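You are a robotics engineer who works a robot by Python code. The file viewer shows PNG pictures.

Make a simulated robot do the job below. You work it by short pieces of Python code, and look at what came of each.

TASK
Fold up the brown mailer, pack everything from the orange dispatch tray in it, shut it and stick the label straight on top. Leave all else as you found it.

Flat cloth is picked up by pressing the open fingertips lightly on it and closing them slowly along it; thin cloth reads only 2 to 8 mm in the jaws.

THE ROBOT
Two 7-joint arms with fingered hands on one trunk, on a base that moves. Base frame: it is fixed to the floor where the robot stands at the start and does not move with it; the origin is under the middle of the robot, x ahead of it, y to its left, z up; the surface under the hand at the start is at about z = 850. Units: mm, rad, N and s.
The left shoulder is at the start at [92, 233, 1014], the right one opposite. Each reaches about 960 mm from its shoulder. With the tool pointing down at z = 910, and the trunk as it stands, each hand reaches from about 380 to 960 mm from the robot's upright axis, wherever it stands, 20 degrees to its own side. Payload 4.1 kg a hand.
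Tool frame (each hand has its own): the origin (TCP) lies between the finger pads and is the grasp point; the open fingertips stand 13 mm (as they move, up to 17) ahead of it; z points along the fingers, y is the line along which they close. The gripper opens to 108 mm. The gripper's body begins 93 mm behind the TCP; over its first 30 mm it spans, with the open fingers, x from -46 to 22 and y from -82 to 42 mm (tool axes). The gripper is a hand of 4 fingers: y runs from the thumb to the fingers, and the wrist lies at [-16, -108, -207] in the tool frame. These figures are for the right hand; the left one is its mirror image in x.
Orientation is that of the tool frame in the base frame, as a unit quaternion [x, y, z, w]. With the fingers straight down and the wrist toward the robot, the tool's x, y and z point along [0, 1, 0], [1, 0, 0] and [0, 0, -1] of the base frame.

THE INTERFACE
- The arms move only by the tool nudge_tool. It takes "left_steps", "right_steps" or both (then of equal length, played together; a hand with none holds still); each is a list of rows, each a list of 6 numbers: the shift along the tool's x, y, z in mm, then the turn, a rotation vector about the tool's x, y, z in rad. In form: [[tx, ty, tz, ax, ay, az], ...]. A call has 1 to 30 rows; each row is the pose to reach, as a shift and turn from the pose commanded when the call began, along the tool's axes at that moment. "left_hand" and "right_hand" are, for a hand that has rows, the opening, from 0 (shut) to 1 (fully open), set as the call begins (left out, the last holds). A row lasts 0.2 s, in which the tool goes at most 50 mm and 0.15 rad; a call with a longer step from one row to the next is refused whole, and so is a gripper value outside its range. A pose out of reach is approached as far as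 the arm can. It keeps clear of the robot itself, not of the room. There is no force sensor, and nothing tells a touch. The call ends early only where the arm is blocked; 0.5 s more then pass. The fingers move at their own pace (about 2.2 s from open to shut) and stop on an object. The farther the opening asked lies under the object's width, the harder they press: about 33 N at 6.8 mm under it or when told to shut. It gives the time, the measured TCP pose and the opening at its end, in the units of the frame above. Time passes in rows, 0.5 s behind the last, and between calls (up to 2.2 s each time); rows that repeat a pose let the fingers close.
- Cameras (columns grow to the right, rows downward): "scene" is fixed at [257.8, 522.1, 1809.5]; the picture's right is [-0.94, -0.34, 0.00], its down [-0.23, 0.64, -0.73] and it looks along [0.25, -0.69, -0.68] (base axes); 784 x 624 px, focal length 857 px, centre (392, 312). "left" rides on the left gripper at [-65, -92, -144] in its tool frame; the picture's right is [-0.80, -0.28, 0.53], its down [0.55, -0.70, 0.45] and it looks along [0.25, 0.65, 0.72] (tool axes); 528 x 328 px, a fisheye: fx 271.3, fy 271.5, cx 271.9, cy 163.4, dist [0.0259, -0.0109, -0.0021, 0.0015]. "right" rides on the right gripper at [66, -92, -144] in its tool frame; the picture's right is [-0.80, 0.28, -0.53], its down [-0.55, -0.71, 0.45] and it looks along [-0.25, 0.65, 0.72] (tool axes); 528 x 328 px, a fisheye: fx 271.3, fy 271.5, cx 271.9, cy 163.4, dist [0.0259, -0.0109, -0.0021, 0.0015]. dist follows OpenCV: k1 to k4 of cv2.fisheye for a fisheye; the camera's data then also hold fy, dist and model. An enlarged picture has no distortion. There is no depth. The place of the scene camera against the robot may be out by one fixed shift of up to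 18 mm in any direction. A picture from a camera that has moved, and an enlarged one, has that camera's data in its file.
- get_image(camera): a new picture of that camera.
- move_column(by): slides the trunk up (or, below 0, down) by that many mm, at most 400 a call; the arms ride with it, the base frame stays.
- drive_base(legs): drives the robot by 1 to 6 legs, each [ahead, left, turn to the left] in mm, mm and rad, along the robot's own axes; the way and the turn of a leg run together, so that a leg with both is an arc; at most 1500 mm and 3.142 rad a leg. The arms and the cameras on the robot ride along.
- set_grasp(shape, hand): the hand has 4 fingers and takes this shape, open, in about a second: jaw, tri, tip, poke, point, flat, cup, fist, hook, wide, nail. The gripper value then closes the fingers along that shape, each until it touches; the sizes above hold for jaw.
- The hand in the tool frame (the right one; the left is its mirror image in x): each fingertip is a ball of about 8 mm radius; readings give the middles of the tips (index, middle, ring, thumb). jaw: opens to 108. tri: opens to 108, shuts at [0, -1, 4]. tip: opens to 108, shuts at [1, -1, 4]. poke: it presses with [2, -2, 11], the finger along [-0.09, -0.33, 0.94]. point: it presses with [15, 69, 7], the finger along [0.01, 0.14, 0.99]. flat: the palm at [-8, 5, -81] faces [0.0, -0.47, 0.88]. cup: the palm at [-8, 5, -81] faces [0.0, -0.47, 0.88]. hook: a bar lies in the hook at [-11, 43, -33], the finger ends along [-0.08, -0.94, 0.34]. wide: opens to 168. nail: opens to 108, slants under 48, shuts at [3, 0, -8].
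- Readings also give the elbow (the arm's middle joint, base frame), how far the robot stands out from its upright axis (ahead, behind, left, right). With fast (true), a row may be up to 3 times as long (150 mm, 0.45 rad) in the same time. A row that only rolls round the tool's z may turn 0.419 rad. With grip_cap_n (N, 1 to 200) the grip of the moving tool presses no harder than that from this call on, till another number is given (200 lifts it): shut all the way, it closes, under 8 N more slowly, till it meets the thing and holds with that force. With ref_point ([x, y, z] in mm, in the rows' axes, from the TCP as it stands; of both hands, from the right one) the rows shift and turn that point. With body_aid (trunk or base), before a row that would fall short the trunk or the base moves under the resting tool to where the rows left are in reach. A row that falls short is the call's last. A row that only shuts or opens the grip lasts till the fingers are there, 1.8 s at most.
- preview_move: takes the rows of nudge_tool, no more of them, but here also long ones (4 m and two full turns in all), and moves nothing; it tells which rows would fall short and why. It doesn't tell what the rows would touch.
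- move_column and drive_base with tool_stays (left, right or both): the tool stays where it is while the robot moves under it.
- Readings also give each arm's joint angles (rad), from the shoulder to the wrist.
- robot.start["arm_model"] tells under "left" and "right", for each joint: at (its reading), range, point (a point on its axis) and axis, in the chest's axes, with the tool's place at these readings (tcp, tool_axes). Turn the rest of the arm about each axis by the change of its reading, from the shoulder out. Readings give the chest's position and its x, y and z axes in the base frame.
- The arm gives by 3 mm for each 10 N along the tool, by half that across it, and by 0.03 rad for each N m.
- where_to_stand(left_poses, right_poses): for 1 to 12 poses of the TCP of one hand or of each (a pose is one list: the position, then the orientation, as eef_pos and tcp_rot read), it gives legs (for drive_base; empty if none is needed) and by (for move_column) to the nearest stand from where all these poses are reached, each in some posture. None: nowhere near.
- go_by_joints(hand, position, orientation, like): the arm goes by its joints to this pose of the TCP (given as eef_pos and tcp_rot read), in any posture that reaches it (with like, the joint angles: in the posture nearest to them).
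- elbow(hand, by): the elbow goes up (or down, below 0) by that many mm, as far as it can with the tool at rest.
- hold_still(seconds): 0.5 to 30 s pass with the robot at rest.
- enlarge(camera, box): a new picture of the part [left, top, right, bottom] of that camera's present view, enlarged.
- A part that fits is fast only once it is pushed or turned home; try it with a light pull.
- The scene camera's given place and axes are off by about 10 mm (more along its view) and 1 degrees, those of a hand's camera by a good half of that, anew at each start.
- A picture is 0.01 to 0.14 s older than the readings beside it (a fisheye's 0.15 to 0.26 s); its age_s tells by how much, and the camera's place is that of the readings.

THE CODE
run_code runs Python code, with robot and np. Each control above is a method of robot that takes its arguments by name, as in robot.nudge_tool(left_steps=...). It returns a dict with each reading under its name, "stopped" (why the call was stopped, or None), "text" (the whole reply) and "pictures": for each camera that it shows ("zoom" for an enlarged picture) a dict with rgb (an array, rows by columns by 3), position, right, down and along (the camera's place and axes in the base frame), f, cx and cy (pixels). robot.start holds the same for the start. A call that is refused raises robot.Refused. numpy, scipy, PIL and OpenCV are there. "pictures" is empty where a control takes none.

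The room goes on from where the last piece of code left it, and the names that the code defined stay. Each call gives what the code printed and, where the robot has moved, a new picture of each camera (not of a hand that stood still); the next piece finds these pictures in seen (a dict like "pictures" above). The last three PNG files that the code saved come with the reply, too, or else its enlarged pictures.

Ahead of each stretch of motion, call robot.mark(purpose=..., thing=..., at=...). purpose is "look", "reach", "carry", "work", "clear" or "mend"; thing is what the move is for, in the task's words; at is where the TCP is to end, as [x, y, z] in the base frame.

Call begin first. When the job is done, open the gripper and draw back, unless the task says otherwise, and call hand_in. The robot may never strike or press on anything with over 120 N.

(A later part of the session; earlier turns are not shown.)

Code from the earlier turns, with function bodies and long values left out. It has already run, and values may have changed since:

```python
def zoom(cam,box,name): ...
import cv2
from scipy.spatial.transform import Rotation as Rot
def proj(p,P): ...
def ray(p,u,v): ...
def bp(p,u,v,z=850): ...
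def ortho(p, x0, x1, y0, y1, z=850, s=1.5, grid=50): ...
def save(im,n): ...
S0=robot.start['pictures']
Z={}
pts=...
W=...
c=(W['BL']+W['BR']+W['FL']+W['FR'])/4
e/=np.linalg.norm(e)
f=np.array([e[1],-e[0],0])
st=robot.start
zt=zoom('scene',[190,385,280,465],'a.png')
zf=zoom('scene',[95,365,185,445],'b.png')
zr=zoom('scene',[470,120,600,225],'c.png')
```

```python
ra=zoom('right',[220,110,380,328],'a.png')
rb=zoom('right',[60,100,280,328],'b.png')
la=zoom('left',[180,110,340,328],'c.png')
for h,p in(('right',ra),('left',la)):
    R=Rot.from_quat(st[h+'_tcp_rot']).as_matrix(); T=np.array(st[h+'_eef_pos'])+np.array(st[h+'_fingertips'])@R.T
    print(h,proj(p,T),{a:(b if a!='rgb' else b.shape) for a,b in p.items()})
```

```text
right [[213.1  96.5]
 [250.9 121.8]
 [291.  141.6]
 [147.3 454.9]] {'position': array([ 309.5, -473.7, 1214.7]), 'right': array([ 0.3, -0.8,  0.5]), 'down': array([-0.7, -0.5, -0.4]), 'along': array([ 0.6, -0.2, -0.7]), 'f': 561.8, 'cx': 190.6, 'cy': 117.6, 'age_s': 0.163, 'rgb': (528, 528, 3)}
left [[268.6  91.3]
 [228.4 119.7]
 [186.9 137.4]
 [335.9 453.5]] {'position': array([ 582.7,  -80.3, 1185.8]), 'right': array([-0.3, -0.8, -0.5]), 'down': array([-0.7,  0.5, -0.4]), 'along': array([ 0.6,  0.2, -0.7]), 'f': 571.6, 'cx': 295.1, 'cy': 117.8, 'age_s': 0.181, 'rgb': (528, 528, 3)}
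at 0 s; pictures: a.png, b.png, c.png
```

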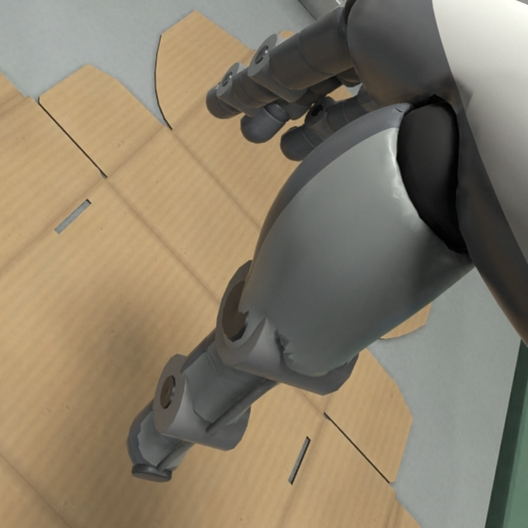

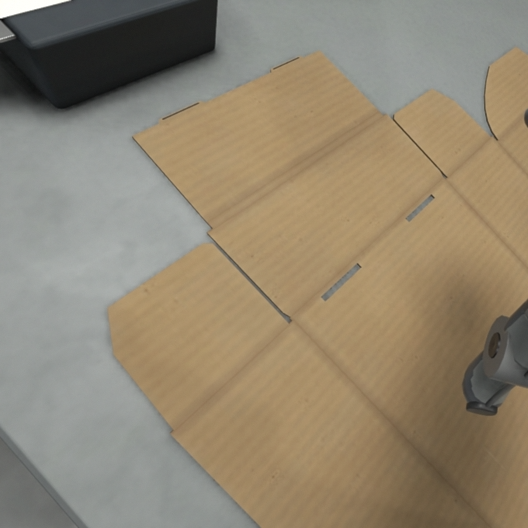

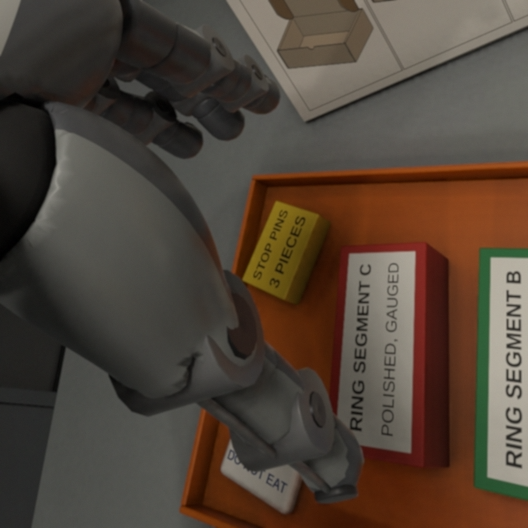

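```python
from scipy.optimize import least_squares
ztray=zoom('scene',[40,400,400,624],'z.png')
lb=zoom('left',[210,160,510,328],'z.png')
CAL={'scene':np.zeros(6),'left':np.zeros(6),'right':np.zeros(6)}
def fix(p,name,cal=None):
    c=(CAL if cal is None else cal)[name]
    A=np.stack([p['right'],p['down'],p['along']],1)
    u,s,vt=np.linalg.svd(A); A=u@vt
    A2=A@Rot.from_rotvec(c[3:]).as_matrix()
    q=dict(p); q['position']=p['position']+A@c[:3]; q['right'],q['down'],q['along']=A2.T
    return q
def tips(st,h):
    R=Rot.from_quat(st[h+'_tcp_rot']).as_matrix(); return np.array(st[h+'_eef_pos'])+np.array(st[h+'_fingertips'])@R.T
TL,TR=tips(st,'left'),tips(st,'right')
OBS=[]  # (pic,cam,point(array or key),u,v,sigma_px)
for P,uv in zip(TR,[(224,101),(260,124),(298,145),(152,446)]): OBS.append((ra,'right',P,*uv,4 if uv[1]<400 else 8))
for P,uv in zip(TL,[(262,97),(226,121),(184,139),(336,464)]): OBS.append((la,'left',P,*uv,4 if uv[1]<400 else 8))
OBS+=[(zr,'scene',TR[0],140,458,4),(zr,'scene',TR[3],648,512,4),(zt,'scene',TL[3],415,500,7),(zf,'scene',TL[2],312,518,7),(zf,'scene',TL[1],390,448,7),(zf,'scene',TL[0],458,355,7)]
for k in['BL','earBL_b','earBL_a','dustL_e','dustL_a','dustL_b','BR','earBR_a','FL','fwTL','earFL_a','earFL_b','owLF','iwLB','FR','fwTR','iwRF','owRF','bwTR','bwTL','lidFL','lidFR','dustR_a','dustR_b','earFR_a','owLB']:
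    i,u,v=pts[k]; OBS.append((Z[i],'scene','b_'+k,u,v,2))
for k,uv in {'BL':(106,177),'earBL_b':(38,98),'earBL_a':(87,65),'dustL_e':(171,129),'dustL_a':(196,10),'dustL_b':(160,36),'BR':(325,414),'earBR_a':(413,421)}.items(): OBS.append((ra,'right','b_'+k,*uv,1.5))
for k,uv in {'FL':(291,321),'fwTL':(171,434),'earFL_a':(108,311),'earFL_b':(113,354),'owLF':(208,232),'iwLB':(319,51),'BL':(446,177),'earBL_b':(393,118),'earBL_a':(433,89),'dustL_e':(497,139)}.items(): OBS.append((rb,'right','b_'+k,*uv,1.5))
for k,a,b in [('trayFarL',(33,441),(254,178)),('red0',(234,392),(341,247)),('red1',(315,338),(425,243)),('yel0',(95,434),(273,200)),('yel1',(165,411),(319,213)),('yel2',(184,498),(286,299))]:
    OBS.append((ztray,'scene',k,*a,1.5)); OBS.append((la,'left',k,*b,2))
for k,a,b in [('trayNearR',(746,373),(486,512)),('blue2',(650,306),(401,359)),('green0',(362,314),(182,184))]:
    OBS.append((ztray,'scene',k,*a,1.5)); OBS.append((lb,'left',k,*b,2))
# symmetry of the blank
SYM=[('BL','BR'),('FL','FR'),('fwTL','fwTR'),('owLF','owRF'),('bwTL','bwTR'),('lidFL','lidFR'),('dustL_a','dustR_a'),('dustL_b','dustR_b'),('earFL_a','earFR_a'),('earBL_a','earBR_a')]
def BA(OBS,verbose=True,sym=True):
    keys=sorted({o[2] for o in OBS if isinstance(o[2],str)})
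    x0=[0]*18+[853,417.,-626.,-0.3]
    for k in keys:
        o=[o for o in OBS if isinstance(o[2],str) and o[2]==k][0]; x0+=list(bp(o[0],o[3],o[4],853 if k.startswith('b_') else 880))
    def un(x): return {'scene':x[0:6]*[1,1,1,.001,.001,.001],'left':x[6:12]*[1,1,1,.001,.001,.001],'right':x[12:18]*[1,1,1,.001,.001,.001]},{k:x[22+3*i:25+3*i] for i,k in enumerate(keys)}
    def res(x):
        cal,P=un(x); r=[]; cache={}
        for p,c,k,u,v,s in OBS:
            if id(p) not in cache: cache[id(p)]=fix(p,c,cal)
            r+=list((proj(cache[id(p)],P[k] if isinstance(k,str) else k)-[u,v])/s)
        r+=list(x[0:3]/12)+list(x[3:6]/14)+list(x[6:9]/3.5)+list(x[9:12]/8)+list(x[12:15]/3.5)+list(x[15:18]/8)+[(x[18]-853)/6]
        r+=[(P[k][2]-x[18])/0.3 for k in keys if k.startswith('b_')]
        f=np.array([np.cos(x[21]),np.sin(x[21]),0]); e=np.array([-f[1],f[0],0]); c=np.array([x[19],x[20],0])
        for a,b in SYM:
            A,B=P['b_'+a]-c,P['b_'+b]-c; r+=[(A@f-B@f)/0.7,(A@e+B@e)/0.7]
        r+=[((P['b_BL']+P['b_BR']+P['b_FL']+P['b_FR'])/4-c)@f/0.3]
        return np.array(r)
    s=least_squares(res,np.array(x0,float),loss='soft_l1',f_scale=2)
    cal,P=un(s.x)
    cov=np.linalg.inv(s.jac.T@s.jac)
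    if verbose:
        print('cal',s.x[:18].reshape(3,6),'z,c,ang',s.x[18:21],np.degrees(s.x[21]),'sd',np.sqrt(np.diag(cov))[18:21],'cost',s.cost)
        for o,r in zip(OBS,s.fun[:2*len(OBS)].reshape(-1,2)):
            if np.abs(r).max()>1.8: print(o[1],o[2],r)
    return cal,P,s.x[18:22]
CAL,PT,bx=BA(OBS)
f=np.array([np.cos(bx[3]),np.sin(bx[3]),0]); e=np.array([-f[1],f[0],0]); c=np.array([bx[1],bx[2],bx[0]-3])
for k,v in PT.items(): print(k,v,' fwd %.1f left %.1f'%((v-c)@f,(v-c)@e))
```

```text
cal [[  6.7   8.5  32.8  11.4   5.3   3.6]
 [  0.3  -2.   -2.3  -2.9   6.9   0. ]
 [ -1.1  -0.4  -9.3   3.7 -12.2  -4.4]] z,c,ang [ 850.9  411.  -641. ] -17.360477919037656 sd [1.6 1.1 2. ] cost 24.384507020787982
right b_earBL_b [ 0.5 -1.9]
b_BL [ 533.2 -545.9  850.9]  fwd 88.3 left 127.2
b_BR [ 457.2 -788.6  850.9]  fwd 88.2 left -127.2
b_FL [ 364.9 -492.9  850.9]  fwd -88.2 left 127.6
b_FR [ 288.6 -736.4  850.9]  fwd -88.3 left -127.6
b_bwTL [ 610.2 -571.2  850.9]  fwd 169.3 left 126.0
b_bwTR [ 535.  -811.6  850.8]  fwd 169.3 left -125.8
b_dustL_a [ 761.5 -549.9  850.9]  fwd 307.4 left 191.5
b_dustL_b [ 701.3 -530.9  850.8]  fwd 244.3 left 191.6
b_dustL_e [ 610.5 -578.8  850.9]  fwd 171.9 left 118.9
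b_dustR_a [ 647.2 -915.5  850.9]  fwd 307.4 left -191.5
b_dustR_b [ 587.2 -896.8  850.9]  fwd 244.6 left -191.6
b_earBL_a [ 617.7 -487.4  850.9]  fwd 151.5 left 208.3
b_earBL_b [ 562.  -470.5  850.9]  fwd 93.3 left 207.8
b_earBR_a [ 493.1 -885.2  850.9]  fwd 151.3 left -208.6
b_earFL_a [ 327.5 -397.2  850.9]  fwd -152.4 left 207.7
b_earFL_b [ 308.6 -416.8  850.9]  fwd -164.6 left 183.4
b_earFR_a [ 203.4 -793.9  850.9]  fwd -152.5 left -207.9
b_fwTL [ 286.  -469.8  850.8]  fwd -170.3 left 126.1
b_fwTR [ 211.  -710.4  850.9]  fwd -170.1 left -126.0
b_iwLB [ 577.4 -378.4  850.9]  fwd 80.5 left 300.2
b_iwRF [ 243.9 -903.5  850.9]  fwd -81.1 left -300.4
b_lidFL [ 771.2 -630.5  850.9]  fwd 340.7 left 117.5
b_lidFR [ 701.1 -854.7  850.9]  fwd 340.7 left -117.4
b_owLB [ 558.1 -463.5  850.9]  fwd 87.5 left 213.3
b_owLF [ 390.2 -411.7  850.9]  fwd -88.3 left 212.6
b_owRF [ 263.3 -817.5  850.9]  fwd -88.3 left -212.6
blue2 [ 542.4 -108.5  888.6]  fwd -33.4 left 547.4
green0 [699.1 -48.1 888.2]  fwd 98.1 left 651.9
red0 [741.8  23.4 887.9]  fwd 117.5 left 732.8
red1 [716.8 -23.7 888.7]  fwd 107.7 left 680.3
trayFarL [844.   77.1 864.6]  fwd 199.0 left 814.5
trayNearR [478.4 -96.8 867.7]  fwd -98.0 left 539.5
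yel0 [810.3  64.5 870.9]  fwd 170.6 left 792.4
yel1 [783.5  36.5 867.1]  fwd 153.4 left 757.7
yel2 [743.1  80.7 865.5]  fwd 101.6 left 787.9
at 0 s; pictures: z.png
```

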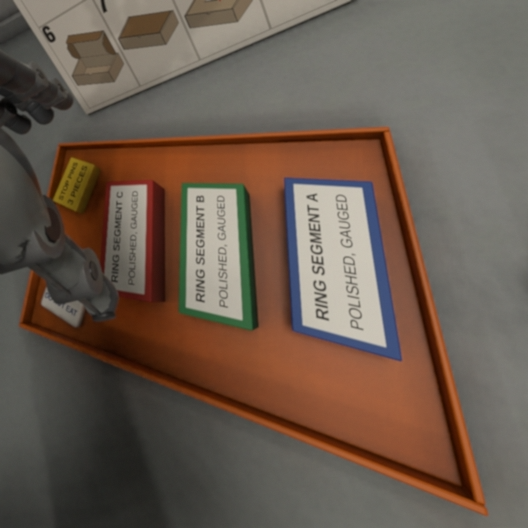

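```python
TAB=848.5
HEAD=bx[3]; ORG=np.array([bx[1],bx[2],TAB]); RB=Rot.from_euler('z',HEAD).as_matrix()
def Wp(p): return ORG+np.asarray(p,float)@RB.T      # bench frame -> base
def Bp(p): return (np.asarray(p,float)-ORG)@RB      # base -> bench frame
def tri(*obs):
    A=np.zeros((3,3)); b=np.zeros(3)
    for p,u,v in obs:
        d=ray(p,u,v); M=np.eye(3)-np.outer(d,d); A+=M; b+=M@p['position']
    X=np.linalg.solve(A,b); return X
def orthoB(p,x0,x1,y0,y1,z=0,s=1.5,grid=50):
    xs=x1-np.arange(int((x1-x0)*s))/s; ys=y1-np.arange(int((y1-y0)*s))/s
    X,Y=np.meshgrid(xs,ys,indexing='ij'); uv=proj(p,Wp(np.stack([X,Y,np.full_like(X,z)],-1))).astype(np.float32)
    im=cv2.remap(p['rgb'],uv[...,0],uv[...,1],cv2.INTER_CUBIC)
    for x in range(int(np.ceil(x0/grid)*grid),int(x1),grid):
        r=int((x1-x)*s); cv2.line(im,(0,r),(12,r),(255,255,0),1); cv2.putText(im,str(x),(14,r+4),0,0.4,(255,255,0),1)
        for y in range(int(np.ceil(y0/grid)*grid),int(y1),grid): cv2.circle(im,(int((y1-y)*s),r),1,(0,255,255),-1)
    for y in range(int(np.ceil(y0/grid)*grid),int(y1),grid):
        c=int((y1-y)*s); cv2.line(im,(c,0),(c,12),(255,255,0),1); cv2.putText(im,str(y),(c-14,24),0,0.4,(255,255,0),1)
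    return im
def zf_(cam,box,name=None):
    p=robot.enlarge(camera=cam,box=[int(b) for b in box])['pictures']['zoom']
    if name: save(p['rgb'],name)
    return fix(p,cam)
rl=zf_('right',[0,30,130,160],'a.png')
save(orthoB(fix(lb,'left'),-150,250,500,900,z=40,s=2),'b.png')
save(orthoB(fix(ztray,'scene'),-150,250,500,900,z=40,s=2),'c.png')
s5=fix(Z[5],'scene')
for k,uv in {'dispNearLeftBottom':(383,584),'dispFarLeftBottom':(96,424)}.items(): print(k,Bp(bp(s5,*uv,TAB)))
for k in['tabledgeF0','tabledgeF1','tabCorner','tabR','back0','back1']:
    i,u,v=pts[k]; print(k,Bp(bp(fix(Z[i],'scene'),u,v,TAB)))
s3=fix(Z[3],'scene'); print('green',Bp(bp(s3,612,221,TAB)),Bp(bp(s3,200,60,TAB)))
print('robot',Bp([2,2,TAB]),'cam',Bp(fix(S0['scene'],'scene')['position']))
```

```text
dispNearLeftBottom [-102.   454.8    0. ]
dispFarLeftBottom [  5.3 457.9   0. ]
tabledgeF0 [-212.9  182.4    0. ]
tabledgeF1 [-217.7   58.9    0. ]
tabCorner [-227.9 -297.8    0. ]
tabR [  55.4 -305.2   -0. ]
back0 [473.5 106.9  -0. ]
back1 [ 463.5 -101.3    0. ]
green [-154.1 -320.1    0. ] [  67.2 -328.     0. ]
robot [-582.2  491.6    0. ] cam [-487.6 1045.7  932.5]
at 0 s; pictures: a.png, b.png, c.png
```

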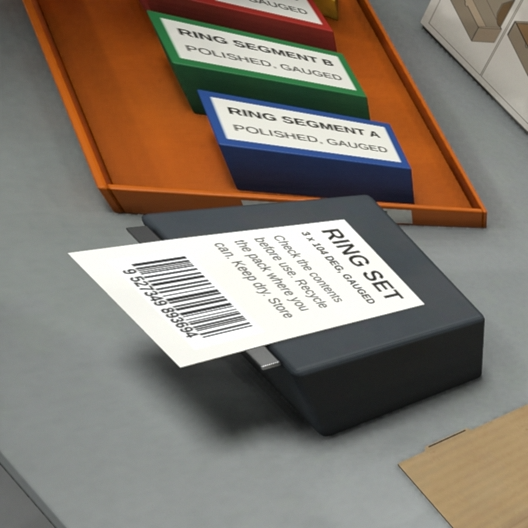

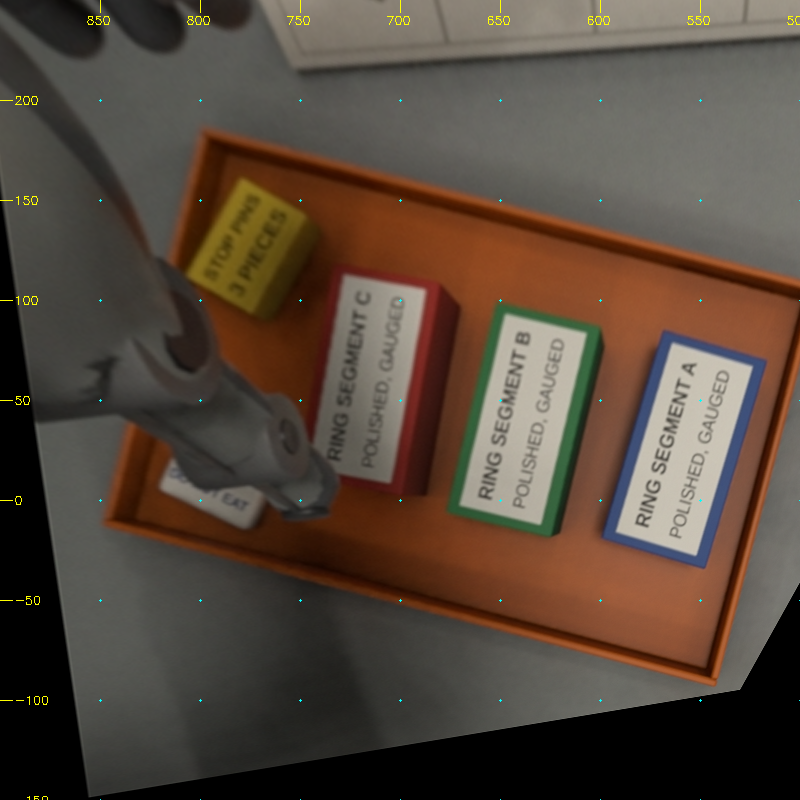

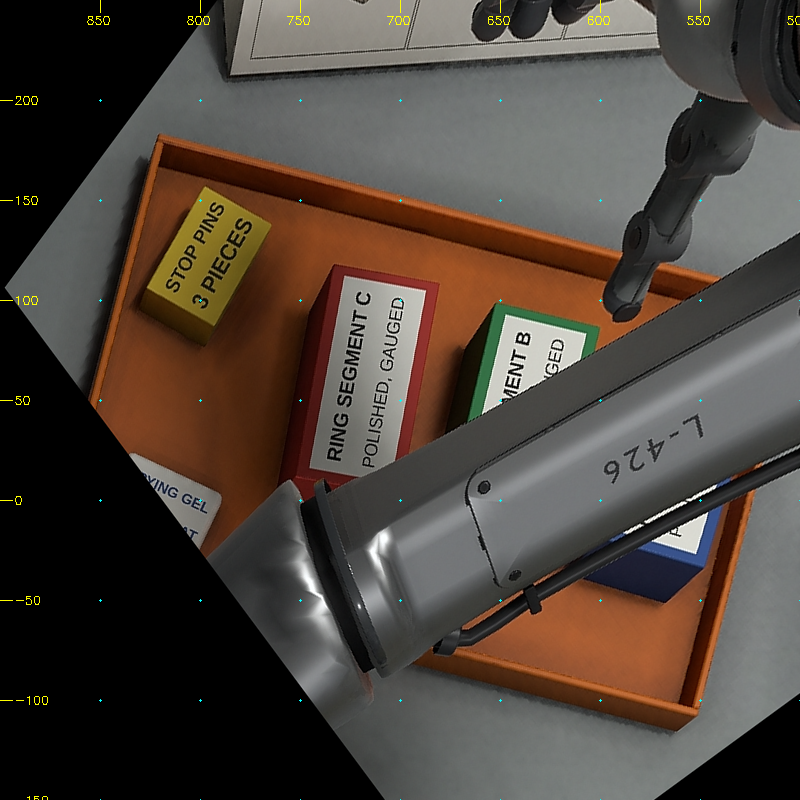

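```python
for k,a,b in [('lab farL',(203,259),(345,219)),('lab farR',(348,110),(424,304)),('lab nearR',(663,272),(181,367)),('lab nearL',(524,436),(68,252)),('disp farR',(318,43),(484,316)),('disp nearR',(604,193),(295,372)),('disp farL',(90,266),(375,196)),('disp nearL',(386,432),(142,216))]:
    X=tri((s5,*a),(rl,*b)); print(k,Bp(X),proj(s5,X)-a,proj(rl,X)-b)
AM=robot.start['arm_model']
def fk(h,q):
    m=AM[h]; R=np.eye(3); t=np.zeros(3); P=[];A=[]
    for i in range(7):
        p=np.array(m['point'][i]); a=np.array(m['axis'][i]); a=a/np.linalg.norm(a)
        P.append(R@p+t); A.append(R@a)
        Ri=Rot.from_rotvec(a*(q[i]-m['at'][i])).as_matrix()
        t=R@(p-Ri@p)+t; R=R@Ri
    T=np.array(m['tool_axes']).T; u,s,vt=np.linalg.svd(T); T=u@vt
    return R@np.array(m['tcp'])+t,R@T,np.array(P),np.array(A)
def ik(h,p,R,q0,it=60,center=0.02):
    q=np.array(q0,float); rg=np.array(AM[h]['range']); mid=rg.mean(1); hw=(rg[:,1]-rg[:,0])/2
    for i in range(it):
        x,Rc,P,A=fk(h,q); er=np.r_[(p-x)/300,Rot.from_matrix(R@Rc.T).as_rotvec()]
        J=np.r_[np.cross(A,x-P).T/300,A.T]
        Ji=J.T@np.linalg.inv(J@J.T+1e-3*np.eye(6))
        g=-((q-mid)/hw)**5*center*10
        dq=Ji@er+(np.eye(7)-Ji@J)@g*(i<it-8)
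        dq*=min(1,0.3/np.abs(dq).max()); q=np.clip(q+dq,rg[:,0]+.02,rg[:,1]-.02)
    x,Rc,P,A=fk(h,q)
    return q,np.linalg.norm(p-x),Rot.from_matrix(R@Rc.T).magnitude(),P
R0=np.array([[0,1,0],[1,0,0],[0,0,-1.]])
def Rt(yaw=0,tilt=0,roll=0):
    # bench frame. yaw: heading of tool y (deg, left +); tilt: z swings toward +y heading; roll: z swings toward the left of the heading
    return Rot.from_euler('z',yaw,degrees=True).as_matrix()@Rot.from_euler('x',roll,degrees=True).as_matrix()@Rot.from_euler('y',-tilt,degrees=True).as_matrix()@R0
def test(h,pB,RBt,stand,chz):
    p=np.array(pB,float)-[stand[0],stand[1],chz-TAB]
    q,e1,e2,P=ik(h,p,RBt,[1.0,0.8,-0.5 if h=='left' else .5,1.6,0.9 if h=='left' else .9,-1.5,1.0 if h=='left' else .5])
    return q,e1,e2,P+[stand[0],stand[1],chz-TAB]
np.set_printoptions(precision=2)
for h in('left','right'):
    x,R,P,A=fk(h,AM[h]['at']); print(h,P,np.linalg.norm(P[3]-P[1]),np.linalg.norm(P[5]-P[3]))
for chz in(1100,1200,1300):
  print('chest',chz)
  for h,p,R in [('left',(20,60,15),Rt(0)),('left',(20,60,15),Rt(-70)),('right',(-140,-60,60),Rt(0,50)),('right',(-170,-60,5),Rt(0,0)),('right',(0,-300,5),Rt(90,0)),('right',(0,-200,60),Rt(90,45)),('right',(420,0,5),Rt(0,0)),('right',(200,-190,5),Rt(45,0)),('left',(135,780,20),Rt(40,0)),('left',(-110,400,80),Rt(0,80))]:
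    q,e1,e2,P=test(h,p,R,(-580,0),chz); print(h,p,q,'err %.0f %.2f'%(e1,e2),'elbow',P[3].round())
```

```text
lab farL [-20.8 436.8  75.9] [-1.3 -1.1] [-0.7  0.4]
lab farR [-20.5 360.9  76.2] [0.1 0.1] [ 0. -0.]
lab nearR [-134.4  359.3   75.9] [-0.7 -0.4] [-0.5  0.3]
lab nearL [-135.2  435.9   75.5] [-1.3 -0.7] [-1.1  0.5]
disp farR [  5.9 341.   74.6] [-1.6 -1.6] [-0.8  0.6]
disp nearR [-101.2  340.7   73.5] [-2.6 -1.5] [-1.6  1. ]
disp farL [  7.5 456.6  72.7] [-3.4 -3.4] [-1.9  1.1]
disp nearL [-101.9  456.6   73.1] [-0.4 -0.3] [-0.3  0.1]
left [[ 66.7 167.8   0.2]
 [ 88.4 235.1  20.7]
 [201.9 252.1  25.2]
 [470.1 264.9  52.1]
 [504.1 176.6 108.8]
 [558.1   7.4 260.7]
 [591.4   7.3 217. ]] 384.1469640645362 342.8763771390499
right [[  66.7 -163.5    0.9]
 [  63.4 -237.     1.3]
 [  58.4 -351.7    2.8]
 [  66.1 -620.    31.3]
 [ 133.3 -598.   115.9]
 [ 283.5 -549.4  288.3]
 [ 316.8 -549.6  244.6]] 384.1826258434913 343.9420299992427
chest 1100
left (20, 60, 15) [ 1.33  0.81 -1.43  2.17  0.75 -1.48  1.71] err 0 0.00 elbow [-151.  412.  241.]
left (20, 60, 15) [ 1.04  0.83 -0.94  1.99  1.33 -1.12  0.05] err 0 0.00 elbow [-189.  449.  163.]
right (-140, -60, 60) [-0.05  0.11 -1.    2.42 -1.1  -1.2   0.74] err 0 0.00 elbow [-514. -253. -131.]
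right (-170, -60, 5) [ 1.37  0.79 -1.64  2.49  0.65 -1.82  2.2 ] err 86 0.22 elbow [-147. -398.  245.]
right (0, -300, 5) [ 0.77  1.15 -0.58  1.81  1.88 -1.37 -0.88] err 0 0.00 elbow [-295. -551.  177.]
right (0, -200, 60) [ 0.5   0.68  0.04  1.71  2.08 -1.46 -0.94] err 0 0.00 elbow [-305. -461.   14.]
right (420, 0, 5) [ 1.51  0.14 -1.75  0.42  1.57 -0.79  0.77] err 131 0.06 elbow [-120. -151.  219.]
right (200, -190, 5) [ 0.99  0.66 -0.61  1.38  1.16 -1.24 -0.13] err 0 0.00 elbow [-175. -400.  129.]
left (135, 780, 20) [ 1.05  1.05 -0.68  0.51  1.01 -0.98  0.37] err 0 0.00 elbow [-228.  511.  216.]
left (-110, 400, 80) [-0.33  0.11  0.3   2.16 -0.78  0.31  1.11] err 0 0.00 elbow [-614.  289. -117.]
chest 1200
left (20, 60, 15) [ 0.99  0.68 -1.3   2.04  0.47 -1.51  1.56] err 0 0.00 elbow [-183.  403.  209.]
left (20, 60, 15) [ 0.87  0.74 -0.96  1.91  1.17 -1.05 -0.04] err 0 0.00 elbow [-212.  438.  194.]
right (-140, -60, 60) [-0.24  0.2  -0.9   2.19 -1.29 -0.89  1.11] err 0 0.00 elbow [-590. -286.  -21.]
right (-170, -60, 5) [-0.02 -0.13 -0.75  2.32 -0.53 -1.83  0.43] err 0 0.00 elbow [-497. -168.  -25.]
right (0, -300, 5) [ 0.63  1.03 -0.59  1.74  1.73 -1.32 -0.98] err 0 0.00 elbow [-304. -534.  215.]
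right (0, -200, 60) [ 0.43  0.62 -0.03  1.57  2.04 -1.48 -1.16] err 0 0.00 elbow [-324. -446.   88.]
right (420, 0, 5) [ 1.38  0.13 -1.84  0.46  1.56 -0.68  0.86] err 168 0.12 elbow [-128. -166.  266.]
right (200, -190, 5) [ 0.86  0.52 -0.51  1.27  1.01 -1.19 -0.27] err 0 0.00 elbow [-193. -366.  164.]
left (135, 780, 20) [ 1.09  0.95 -1.34  0.28  1.63 -0.7   0.3 ] err 10 0.01 elbow [-205.  479.  287.]
left (-110, 400, 80) [-0.37  0.03  0.26  1.96 -0.49  0.52  0.71] err 0 0.00 elbow [-625.  255.  -17.]
chest 1300
left (20, 60, 15) [ 0.68  0.51 -1.14  1.83  0.19 -1.43  1.33] err 0 0.00 elbow [-250.  373.  196.]
left (20, 60, 15) [ 0.74  0.64 -0.99  1.75  1.07 -0.96 -0.17] err 0 0.00 elbow [-237.  417.  238.]
right (-140, -60, 60) [-0.78 -0.38 -0.55  2.04 -0.36  0.02 -0.24] err 23 0.08 elbow [-709.  -59.  169.]
right (-170, -60, 5) [-0.09  0.1  -0.83  2.16 -0.44 -1.55  0.71] err 0 0.00 elbow [-526. -252.   69.]
right (0, -300, 5) [ 0.53  0.87 -0.57  1.58  1.59 -1.3  -1.12] err 0 0.00 elbow [-312. -502.  253.]
right (0, -200, 60) [ 0.42  0.55 -0.09  1.33  2.   -1.51 -1.41] err 0 0.00 elbow [-325. -423.  170.]
right (420, 0, 5) [ 1.35  0.12 -2.14  0.55  1.42 -0.37  1.24] err 143 0.12 elbow [-133. -170.  347.]
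right (200, -190, 5) [ 0.79  0.37 -0.43  1.04  0.92 -1.07 -0.47] err 0 0.00 elbow [-205. -323.  227.]
left (135, 780, 20) [ 0.94  0.82 -1.29  0.16  1.72 -0.57  0.23] err 57 0.04 elbow [-209.  453.  320.]
left (-110, 400, 80) [-0.35  0.04  0.21  1.68 -0.3   0.74  0.46] err 0 0.00 elbow [-619.  257.   82.]
at 0 s; pictures: none, as the robot has not moved
```

```python
from scipy.spatial.transform import Slerp, RotationSpline
from scipy.interpolate import PchipInterpolator, CubicSpline
ST=dict(robot.start); CMD={}
def meas(h,st=None):
    st=st or ST; return Bp(st[h+'_eef_pos']),RB.T@Rot.from_quat(st[h+'_tcp_rot']).as_matrix()
def sync(hs=('left','right')):
    for h in hs: CMD[h]=meas(h)
sync()
def upd(r):
    for k,v in r.items():
        if k not in('pictures','text'): ST[k]=v
    if r.get('stopped'): print('STOPPED:',r['stopped'])
    return r
def tipsB(h):
    p,R=meas(h); return p+np.array(ST[h+'_fingertips'])@R.T
def show(hs=('left','right')):
    for h in hs:
        p,R=meas(h); c,Rc=CMD[h]
        print(h,'t',ST['t'],'tcp',p,'dev',p-c,'rotdev',np.degrees(Rot.from_matrix(R@Rc.T).as_rotvec()),'open',ST[h+'_opening'],'\n   q',np.array(ST[h+'_joint angles']),'elbow',Bp(ST[h+'_elbow']).round(),'\n   tips',tipsB(h).round(1).tolist(),'\n   tool tips',ST[h+'_fingertips'])
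def path(start,wps,v=150,w=1.2,n=None,ease=True):
    # smooth path from start through waypoints [(p,R),..]; v mm/s, w rad/s; rows of 0.2 s
    P=[start]+[(np.array(p,float),R) for p,R in wps]
    d=[max(np.linalg.norm(P[i+1][0]-P[i][0])/v,Rot.from_matrix(P[i+1][1]@P[i][1].T).magnitude()/min(w,0.66),1e-3) for i in range(len(P)-1)]
    s=np.r_[0,np.cumsum(d)]; T=s[-1]
    fp=PchipInterpolator(s,np.array([p for p,R in P])); fr=Slerp(s,Rot.from_matrix([R for p,R in P]))
    def gen(n):
        u=np.arange(1,n+1)/n
        if ease and n>3:
            a=min(0.25,1.5/n); k=1/(1-a)
            u=np.where(u<a,k*u*u/(2*a),np.where(u>1-a,1-k*(1-u)**2/(2*a),k*(u-a/2)))
        t=np.clip(u*T,0,T); return list(zip(fp(t),fr(t).as_matrix()))
    if n: return gen(n)
    n=max(1,int(np.ceil(T/0.2)))
    while True:
        g=gen(n); G=[start]+g
        if all(np.linalg.norm(G[i+1][0]-G[i][0])<48 and Rot.from_matrix(G[i+1][1]@G[i][1].T).magnitude()<0.146 for i in range(n)): return g
        n+=1
def rows(start,g):
    p0,R0_=start
    return [[float(x) for x in np.r_[R0_.T@(p-p0),Rot.from_matrix(R0_.T@R).as_rotvec()]] for p,R in g]
def plan(left=None,right=None,**kw):
    G={h:path(CMD[h],w_,**kw) for h,w_ in(('left',left),('right',right)) if w_}
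    n=max(len(g) for g in G.values()); kw2=dict(kw); kw2['n']=n
    return {h:path(CMD[h],w_,**kw2) for h,w_ in(('left',left),('right',right)) if w_}
def play(G,lh=None,rh=None,**kw):
    n=max(len(g) for g in G.values()); G={h:list(g)+[g[-1]]*(n-len(g)) for h,g in G.items()}
    for i in range(0,n,30):
        a={h+'_steps':rows(CMD[h],g[i:i+30]) for h,g in G.items()}
        if i==0:
            if lh is not None: a['left_hand']=float(lh)
            if rh is not None: a['right_hand']=float(rh)
        r=upd(robot.nudge_tool(**a,**kw))
        for h,g in G.items(): CMD[h]=g[i:i+30][-1]
        if r.get('stopped'): print(r['text']); sync(G.keys()); return r
    return r
def prev(G):
    a={h+'_steps':rows(CMD[h],g[::max(1,int(np.ceil(len(g)/29)))]+[g[-1]]) for h,g in G.items()}
    print(robot.preview_move(**a)['text'][:900])
def go(left=None,right=None,lh=None,rh=None,v=150,w=1.2,n=None,**kw):
    return play(plan(left,right,v=v,w=w,n=n),lh,rh,**kw)
def mark(purpose,thing,pB): robot.mark(purpose=purpose,thing=thing,at=[float(round(x,1)) for x in Wp(pB)])
def robotB():
    x,y,a=ST['robot x, y, heading']; return np.r_[Bp([x,y,TAB])[:2],a-HEAD]
def leg(X,Y,A):
    x,y,a=robotB(); d=Rot.from_euler('z',-a).as_matrix()[:2,:2]@[X-x,Y-y]; th=A-a
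    V=np.eye(2) if abs(th)<1e-4 else np.array([[np.sin(th),-(1-np.cos(th))],[1-np.cos(th),np.sin(th)]])/th
    return [float(x) for x in np.r_[np.linalg.solve(V,d),th]]
def chestB():
    return Bp(ST['chest position']),RB.T@np.array(ST['chest axes']).T
def armsim(h,g,q=None):
    # follow a path in my arm model; gives joints and the joints' places in the bench frame
    c,Rc=chestB(); q=np.array(ST[h+'_joint angles']) if q is None else q; out=[]
    for p,R in g:
        q,e1,e2,P=ik(h,Rc.T@(p-c),Rc.T@R,q,it=14,center=0.01); out.append((q.copy(),e1,e2,c+P@Rc.T))
    return out
print(robotB(),leg(-620,0,0),meas('left'),meas('right'))
G=plan(right=[(Bp([430,-150,1050]),RB.T@Rt(20,0))],left=[(Bp([600,100,1050]),RB.T@Rt(-50,0))],v=200); print(len(G['left'])); prev(G)
```

```text
[-582.19  491.64    0.3 ] [-112.25017616690228, -482.09818652541884, -0.3039974994069807] (array([ 63.95, 677.29, 193.6 ]), array([[-0.3 ,  0.95, -0.  ],
       [ 0.95,  0.3 ,  0.  ],
       [ 0.  , -0.  , -1.  ]])) (array([-41.25,  93.51, 221.  ]), array([[-0.3 ,  0.95, -0.  ],
       [ 0.95,  0.3 , -0.  ],
       [ 0.  , -0.  , -1.  ]]))
10
every row is in reach
left fingertips at the last pose, as now bent (base frame): [[632.0, 48.0, 1047.0], [646.0, 61.0, 1047.0], [661.0, 71.0, 1051.0], [566.0, 152.0, 1049.0]]
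right fingertips at the last pose, as now bent (base frame): [[484.0, -119.0, 1048.0], [491.0, -136.0, 1048.0], [497.0, -153.0, 1052.0], [375.0, -176.0, 1049.0]]
at 0 s; pictures: scene
```

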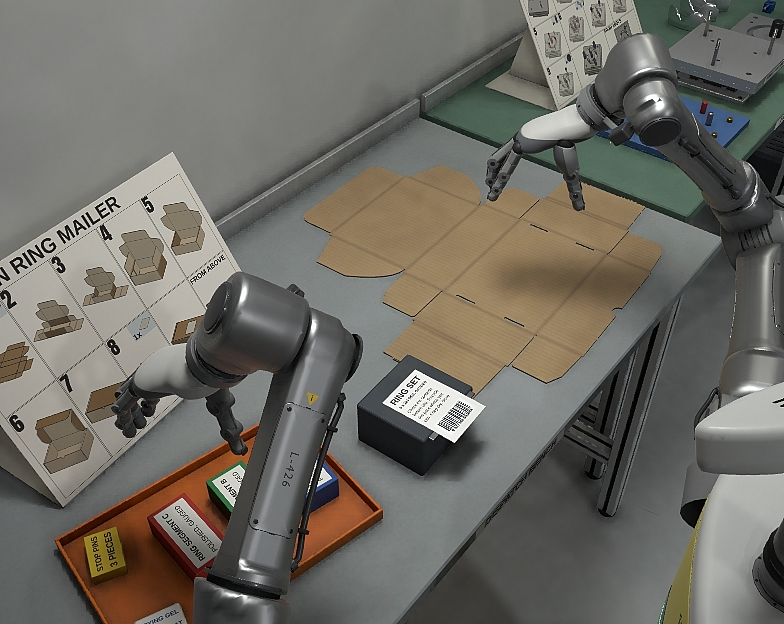

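```python
mark('reach','brown mailer',(-140,-100,200))
upd(robot.move_column(by=190,tool_stays='both')); sync()
upd(robot.set_grasp(shape='nail',hand='right'))
go(right=[(Bp([480,-130,1020]),RB.T@Rt(0,0))],left=[(Bp([630,130,1030]),RB.T@Rt(-50,0))],rh=0.25,v=200)
show()
r=upd(robot.drive_base(legs=[leg(-620,0,0)])); print(r['text']); sync(); print(robotB()); show()
```

```text
left t 7.3 tcp [ 33.72 721.38 189.7 ] dev [ 54.71 -79.81   8.2 ] rotdev [ 0.14 -0.18 33.01] open 107.7 
   q [ 1.15  0.62 -0.84  1.98  0.83 -1.64  1.02] elbow [-280.  972.  249.] 
   tips [[95.1, 712.3, 185.4], [94.4, 732.0, 186.2], [95.6, 749.8, 190.2], [-27.2, 728.1, 187.3]] 
   tool tips [[-9.5, 61.3, 4.4], [10.2, 60.7, 3.7], [28.0, 62.1, -0.3], [7.1, -60.9, 2.3]]
right t 7.3 tcp [-50.84 197.9  211.2 ] dev [  35.74 -310.37   39.7 ] rotdev [-0.1   0.05 -0.24] open 25.9 
   q [-1.15  1.65  1.16  2.52  1.23 -0.99  0.92] elbow [-398.  -90.  425.] 
   tips [[-31.3, 205.9, 219.1], [-51.7, 187.6, 262.3], [-50.3, 170.5, 270.5], [-72.4, 191.1, 219.1]] 
   tool tips [[1.9, 21.0, -7.9], [-9.7, -3.9, -51.1], [-26.4, -7.6, -59.3], [-0.2, -22.6, -7.9]]
t: 10.4
left_eef_pos: [455.2, -617.0, 1038.2]
left_tcp_rot: [0.884, 0.467, 0.001, -0.001]
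left_opening: 107.7
left_shape: jaw
left_fingertips: [[-9.5, 61.3, 4.4], [10.2, 60.7, 3.7], [28.0, 62.1, -0.3], [7.1, -60.9, 2.3]]
left_joint angles: [1.148, 0.625, -0.841, 1.976, 0.826, -1.635, 1.023]
left_elbow: [340.8, -232.2, 1098.7]
right_eef_pos: [86.5, -999.1, 1059.3]
right_tcp_rot: [0.805, 0.593, -0.001, -0.001]
right_opening: 25.9
right_shape: nail
right_fingertips: [[1.9, 21.0, -7.9], [-9.7, -3.9, -51.1], [-26.4, -7.6, -59.3], [-0.2, -22.6, -7.9]]
right_joint angles: [-1.148, 1.649, 1.159, 2.519, 1.241, -0.995, 0.915]
right_elbow: [-363.5, -1044.4, 1275.9]
trunk travel left (down, up): [-689.0, 251.0]
robot x, y, heading: [-183.2, -457.1, -0.303]
stands out: [743.0, 289.0, 444.0, 689.0]
chest position: [-181.7, -458.2, 1183.1]
chest axes: [[0.9546, -0.298, -0.0035], [0.298, 0.9546, 0.0002], [0.0033, -0.0012, 1.0]]
[-621.96   -1.81   -0.  ]
left t 10.4 tcp [ 35.07  36.06 189.7 ] dev [0. 0. 0.] rotdev [0. 0. 0.] open 107.7 
   q [ 1.15  0.62 -0.84  1.98  0.83 -1.64  1.02] elbow [-189.  369.  250.] 
   tips [[90.9, 9.1, 185.2], [96.1, 28.1, 186.0], [102.6, 44.7, 190.0], [-21.1, 60.6, 187.5]] 
   tool tips [[-9.5, 61.3, 4.4], [10.2, 60.7, 3.7], [28.0, 62.1, -0.3], [7.1, -60.9, 2.3]]
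right t 10.4 tcp [-202.83 -438.65  210.8 ] dev [0. 0. 0.] rotdev [0. 0. 0.] open 25.9 
   q [-1.15  1.65  1.16  2.52  1.24 -0.99  0.92] elbow [-619. -616.  427.] 
   tips [[-181.8, -436.7, 218.6], [-206.6, -448.3, 261.9], [-210.2, -465.0, 270.1], [-225.4, -438.9, 218.8]] 
   tool tips [[1.9, 21.0, -7.9], [-9.7, -3.9, -51.1], [-26.4, -7.6, -59.3], [-0.2, -22.6, -7.9]]
at 10 s; pictures: scene, right, left
```

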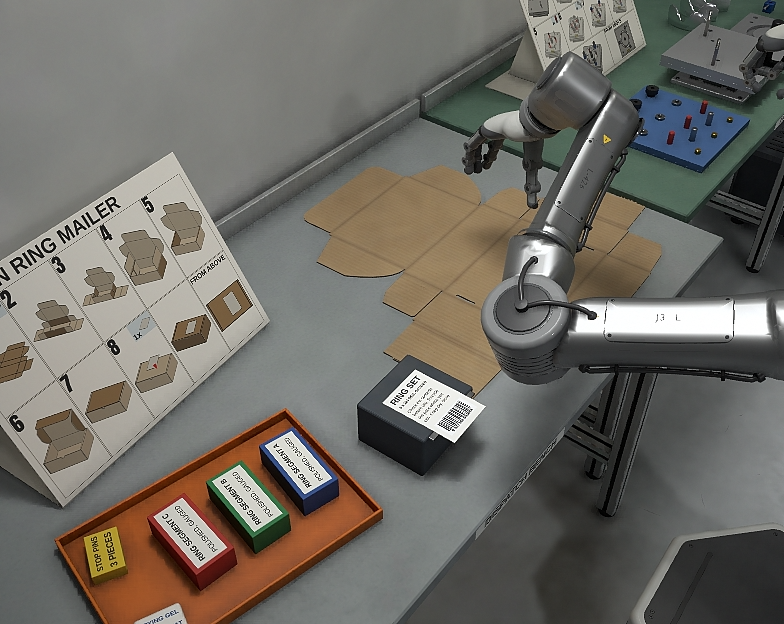

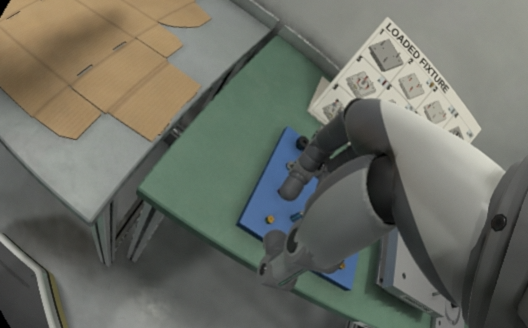

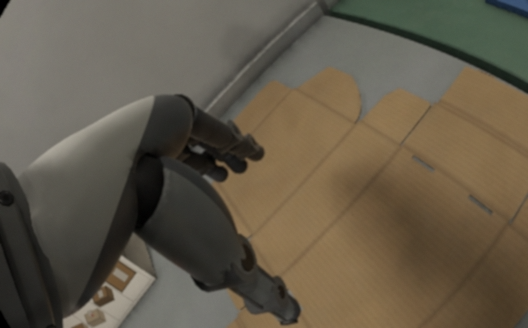

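```python
p1=zf_('right',[235,130,345,300],'a.png')
p2=zf_('scene',[715,10,784,95],'b.png')
p3=zf_('scene',[40,400,400,624],'c.png')
print(proj(p1,Wp(tipsB('right'))),proj(p2,Wp(tipsB('right'))))
print(r.keys())
```

```text
[[260.07 173.79]
 [399.84 219.55]
 [491.65 265.77]
 [217.89 330.77]] [[582.87 576.69]
 [758.58 417.42]
 [808.32 362.46]
 [769.96 625.49]]
dict_keys(['stopped', 'text', 't', 'left_eef_pos', 'left_tcp_rot', 'left_opening', 'left_shape', 'left_fingertips', 'left_joint angles', 'left_elbow', 'right_eef_pos', 'right_tcp_rot', 'right_opening', 'right_shape', 'right_fingertips', 'right_joint angles', 'right_elbow', 'trunk travel left (down, up)', 'robot x, y, heading', 'stands out', 'chest position', 'chest axes', 'pictures'])
at 10 s; pictures: a.png, b.png, c.png
```

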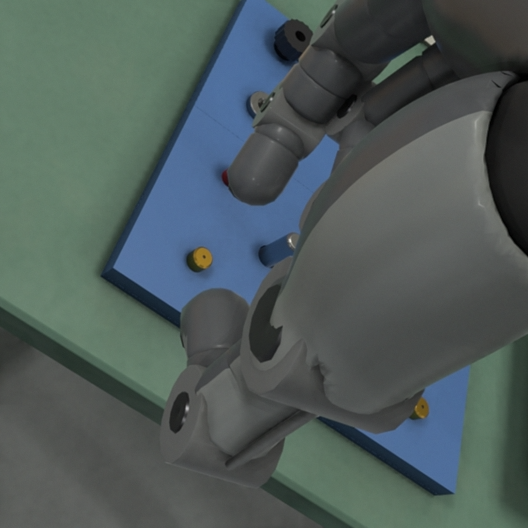

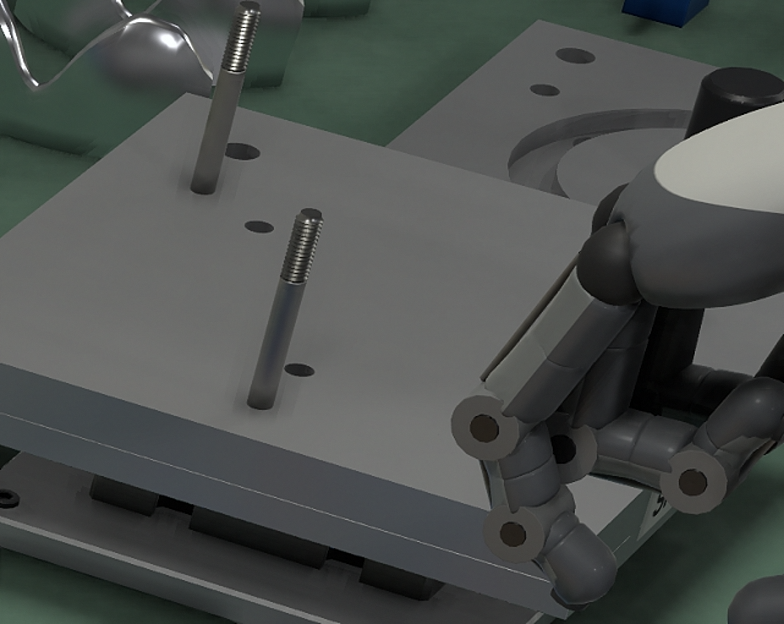

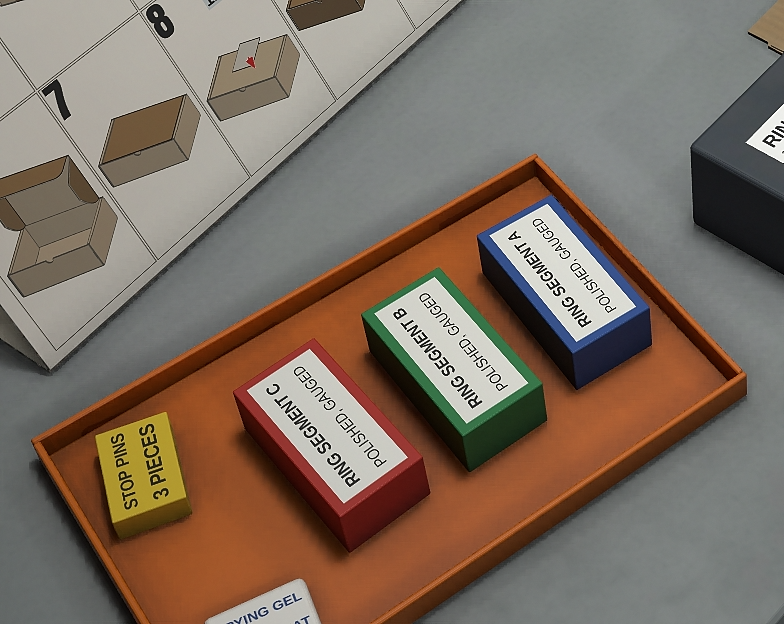

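```python
def on_tool_plane(p,st,h,u,v,x):
    R=Rot.from_quat(st[h+'_tcp_rot']).as_matrix(); o=np.array(st[h+'_eef_pos']); d=R.T@ray(p,u,v); c=R.T@(p['position']-o)
    return c+d*(x-c[0])/d[0]
q=fix(zr,'scene')
for k,uv,x in [('iMCP',(292,165),12),('iPIP',(207,340),20),('iDIP',(164,420),19),('itip',(140,458),9),('mPIP',(141,260),0),('mDIP',(127,369),0),('tBase',(570,150),-5),('tMCP',(606,340),5),('tIP',(633,453),3),('ttip',(648,512),-8),('tnail',(684,511),-8),('inail',(113,450),9)]:
    print(k,on_tool_plane(q,robot.start,'right',*uv,x))
for k,uv,x in [('iMCP',(610,262),12),('iPIP',(484,428),16),('iDIP',(512,533),13),('itip',(583,572),2),('mPIP',(562,450),0),('mDIP',(693,482),0),('nail',(562,603),2)]:
    print('nail',k,on_tool_plane(p2,ST,'right',*uv,x))
c,Rc=chestB(); print(c)
for yaw in(0,20,35):
  for q0 in([1.1,.6,-.85,2,.8,-1.6,1.0],[0.3,.5,-.6,2.2,.2,-1.6,.6],[0,0.1,-.8,2.2,-.5,-1.5,.6]):
    for p in((-150,-50,10),(-30,-50,70)):
        qq,e1,e2,P=ik('right',Rc.T@(np.array(p)-c),Rc.T@Rt(yaw,12),q0,center=0.005); print(yaw,p,qq,'%.0f'%e1,(c+P@Rc.T)[3].round())
```

```text
iMCP [ 12.    31.68 -86.63]
iPIP [ 20.    45.92 -40.59]
iDIP [ 19.    54.59 -15.32]
itip [ 9.   61.58  3.76]
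mPIP [  0.    67.58 -46.38]
mDIP [  0.    68.62 -15.04]
tBase [ -5.   -29.24 -92.91]
tMCP [  5.   -45.27 -50.76]
tIP [  3.   -55.62 -20.01]
ttip [ -8.   -60.59   3.16]
tnail [ -8.   -68.99   0.95]
inail [ 9.   68.48  2.94]
nail iMCP [ 12.    33.81 -86.92]
nail iPIP [ 16.    49.61 -43.09]
nail iDIP [ 13.    37.23 -18.84]
nail itip [ 2.   21.27 -9.08]
nail mPIP [  0.    34.51 -35.57]
nail mDIP [  0.     3.86 -36.51]
nail nail [ 2.   23.8  -0.23]
[-620.2    -2.41  334.6 ]
0 (-150, -50, 10) [ 0.6   0.5  -1.25  2.35 -0.15 -1.88  1.41] 0 [-319. -376.   57.]
0 (-30, -50, 70) [ 0.9   0.61 -1.15  2.18  0.22 -1.72  1.47] 0 [-235. -388.  159.]
0 (-150, -50, 10) [ 0.18  0.1  -0.86  2.27 -0.47 -1.74  0.74] 0 [-462. -250.  -38.]
0 (-30, -50, 70) [ 0.56  0.21 -0.72  2.09 -0.12 -1.79  0.86] 0 [-320. -277.   27.]
0 (-150, -50, 10) [ 0.09 -0.04 -0.77  2.25 -0.55 -1.66  0.57] 0 [-497. -203.  -43.]
0 (-30, -50, 70) [ 0.46 -0.01 -0.56  2.05 -0.3  -1.74  0.59] 0 [-360. -204.    2.]
20 (-150, -50, 10) [ 0.58  0.67 -1.21  2.42 -0.02 -1.53  1.19] 0 [-331. -433.   83.]
20 (-30, -50, 70) [ 0.82  0.7  -1.04  2.21  0.32 -1.4   1.13] 0 [-262. -427.  153.]
20 (-150, -50, 10) [ 0.25  0.33 -0.86  2.38 -0.11 -1.59  0.67] 0 [-432. -338.  -17.]
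20 (-30, -50, 70) [ 0.58  0.4  -0.72  2.18  0.2  -1.56  0.73] 0 [-312. -347.   50.]
20 (-150, -50, 10) [ 0.15  0.17 -0.74  2.37 -0.16 -1.59  0.45] 0 [-471. -280.  -38.]
20 (-30, -50, 70) [ 0.49  0.19 -0.56  2.15  0.1  -1.63  0.48] 0 [-342. -280.   13.]
35 (-150, -50, 10) [ 0.55  0.76 -1.13  2.42  0.14 -1.27  0.97] 0 [-344. -465.   99.]
35 (-30, -50, 70) [ 0.78  0.76 -0.96  2.2   0.49 -1.19  0.85] 0 [-276. -448.  155.]
35 (-150, -50, 10) [ 0.29  0.47 -0.81  2.42  0.16 -1.42  0.55] 0 [-418. -388.    7.]
35 (-30, -50, 70) [ 0.59  0.5  -0.67  2.19  0.46 -1.4   0.53] 0 [-311. -381.   67.]
35 (-150, -50, 10) [ 0.21  0.34 -0.71  2.41  0.15 -1.48  0.38] 0 [-444. -344.  -19.]
35 (-30, -50, 70) [ 0.52  0.34 -0.54  2.17  0.41 -1.5   0.36] 0 [-330. -332.   32.]
at 10 s; pictures: none, as the robot has not moved
```

```python
def extra(r):
    ks=('t:','left_','right_','trunk travel','robot x','stands out','chest ')
    return [l for l in r['text'].split('\n') if l.strip() and not l.startswith(ks)]
def play(G,lh=None,rh=None,**kw):
    n=max(len(g) for g in G.values()); G={h:list(g)+[g[-1]]*(n-len(g)) for h,g in G.items()}
    for i in range(0,n,30):
        a={h+'_steps':rows(CMD[h],g[i:i+30]) for h,g in G.items()}
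        if i==0:
            if lh is not None: a['left_hand']=float(lh)
            if rh is not None: a['right_hand']=float(rh)
        r=upd(robot.nudge_tool(**a,**kw)); ex=extra(r)
        if ex: print(ex)
        for h,g in G.items(): CMD[h]=g[i:i+30][-1]
        far=[h for h in G if np.linalg.norm(meas(h)[0]-CMD[h][0])>14]
        if r.get('stopped') or far or any('short' in l for l in ex):
            print('ENDED EARLY',far,[(meas(h)[0]-CMD[h][0]) for h in G]); sync(G.keys()); raise RuntimeError('move ended early')
    return r
def gj(h,p,R,like=None):
    a=dict(hand=h,position=[float(x) for x in Wp(p)],orientation=[float(x) for x in Rot.from_matrix(RB@R).as_quat()])
    if like is not None: a['like']=[float(x) for x in like]
    r=upd(robot.go_by_joints(**a)); print(extra(r)); CMD[h]=(np.array(p,float),R); show([h]); sync([h]); return r
mark('reach','brown mailer front wall',(-150,-55,85))
gj('right',(-150,-55,85),Rt(25,12),[0.75,0.75,-1.2,2.38,0.2,-1.45,1.15])
```

```text
[]
right t 17.1 tcp [-149.63  -54.16   86.1 ] dev [0.37 0.84 1.1 ] rotdev [-0.02  0.13 -0.14] open 25.9 
   q [ 1.96  0.76 -2.47  2.52 -0.04 -1.12  2.45] elbow [-197. -344.  514.] 
   tips [[-133.3, -44.5, 98.2], [-158.5, -69.0, 135.3], [-156.3, -86.4, 142.6], [-171.1, -64.3, 89.2]] 
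   tool tips [[1.9, 21.0, -7.9], [-9.7, -3.9, -51.1], [-26.4, -7.6, -59.3], [-0.2, -22.6, -7.9]]
at 17 s; pictures: scene, right
```

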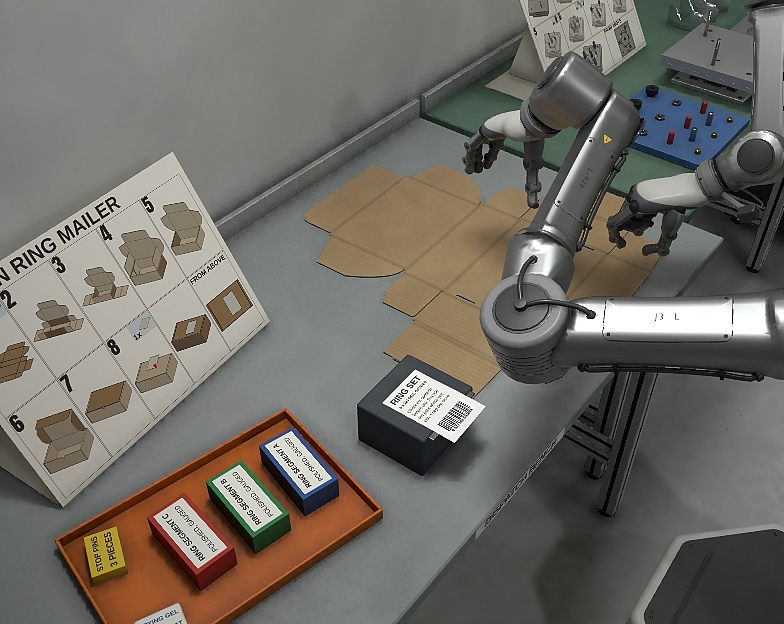

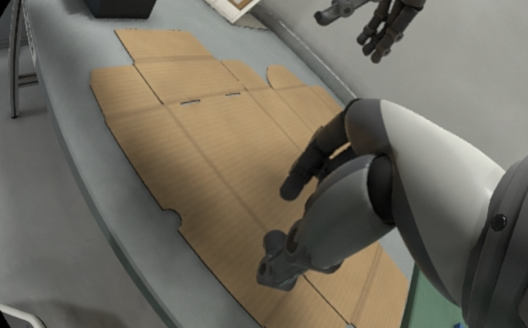

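```python
def zr_(cam,box,name=None):
    p=robot.enlarge(camera=cam,box=[int(b) for b in box])['pictures']['zoom']
    if name: save(p['rgb'],name)
    return p
r1=zr_('right',[70,10,290,150],'a.png'); r2=zr_('right',[140,170,380,328],'b.png'); l1=zr_('left',[260,50,528,300],'c.png')
for nm,p,cm in(('r1',r1,'right'),('r2',r2,'right'),('l1',l1,'left')):
    q=fix(p,cm); print(nm,{k[2:]:proj(q,v).round().tolist() for k,v in PT.items() if k.startswith('b_') and (0<proj(q,v)).all() and (proj(q,v)<528).all()})
print(proj(fix(r2,'right'),Wp([[-170.2,11.3,2.5],[-170.2,-11.3,2.5]])))
```

```text
r1 {'BL': [450.0, 334.0], 'FL': [295.0, 357.0], 'bwTL': [492.0, 329.0], 'dustL_a': [512.0, 286.0], 'dustL_b': [488.0, 286.0], 'dustL_e': [498.0, 333.0], 'earBL_a': [435.0, 276.0], 'earBL_b': [400.0, 275.0], 'earFL_a': [114.0, 268.0], 'earFL_b': [113.0, 299.0], 'fwTL': [162.0, 378.0], 'iwLB': [333.0, 209.0], 'owLB': [393.0, 271.0], 'owLF': [219.0, 265.0]}
r2 {'BR': [437.0, 153.0], 'FR': [357.0, 288.0], 'bwTR': [457.0, 117.0], 'dustR_a': [520.0, 115.0], 'dustR_b': [513.0, 136.0], 'earBR_a': [512.0, 190.0], 'earFR_a': [419.0, 528.0], 'fwTR': [280.0, 409.0], 'lidFR': [483.0, 61.0], 'owRF': [459.0, 412.0]}
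l1 {'BL': [21.0, 383.0], 'BR': [186.0, 211.0], 'FR': [412.0, 332.0], 'bwTR': [128.0, 181.0], 'dustR_a': [90.0, 111.0], 'dustR_b': [121.0, 123.0], 'earBR_a': [189.0, 135.0], 'lidFR': [44.0, 141.0], 'owRF': [506.0, 240.0]}
[[ 91.27 166.07]
 [120.57 203.78]]
at 17 s; pictures: a.png, b.png, c.png
```

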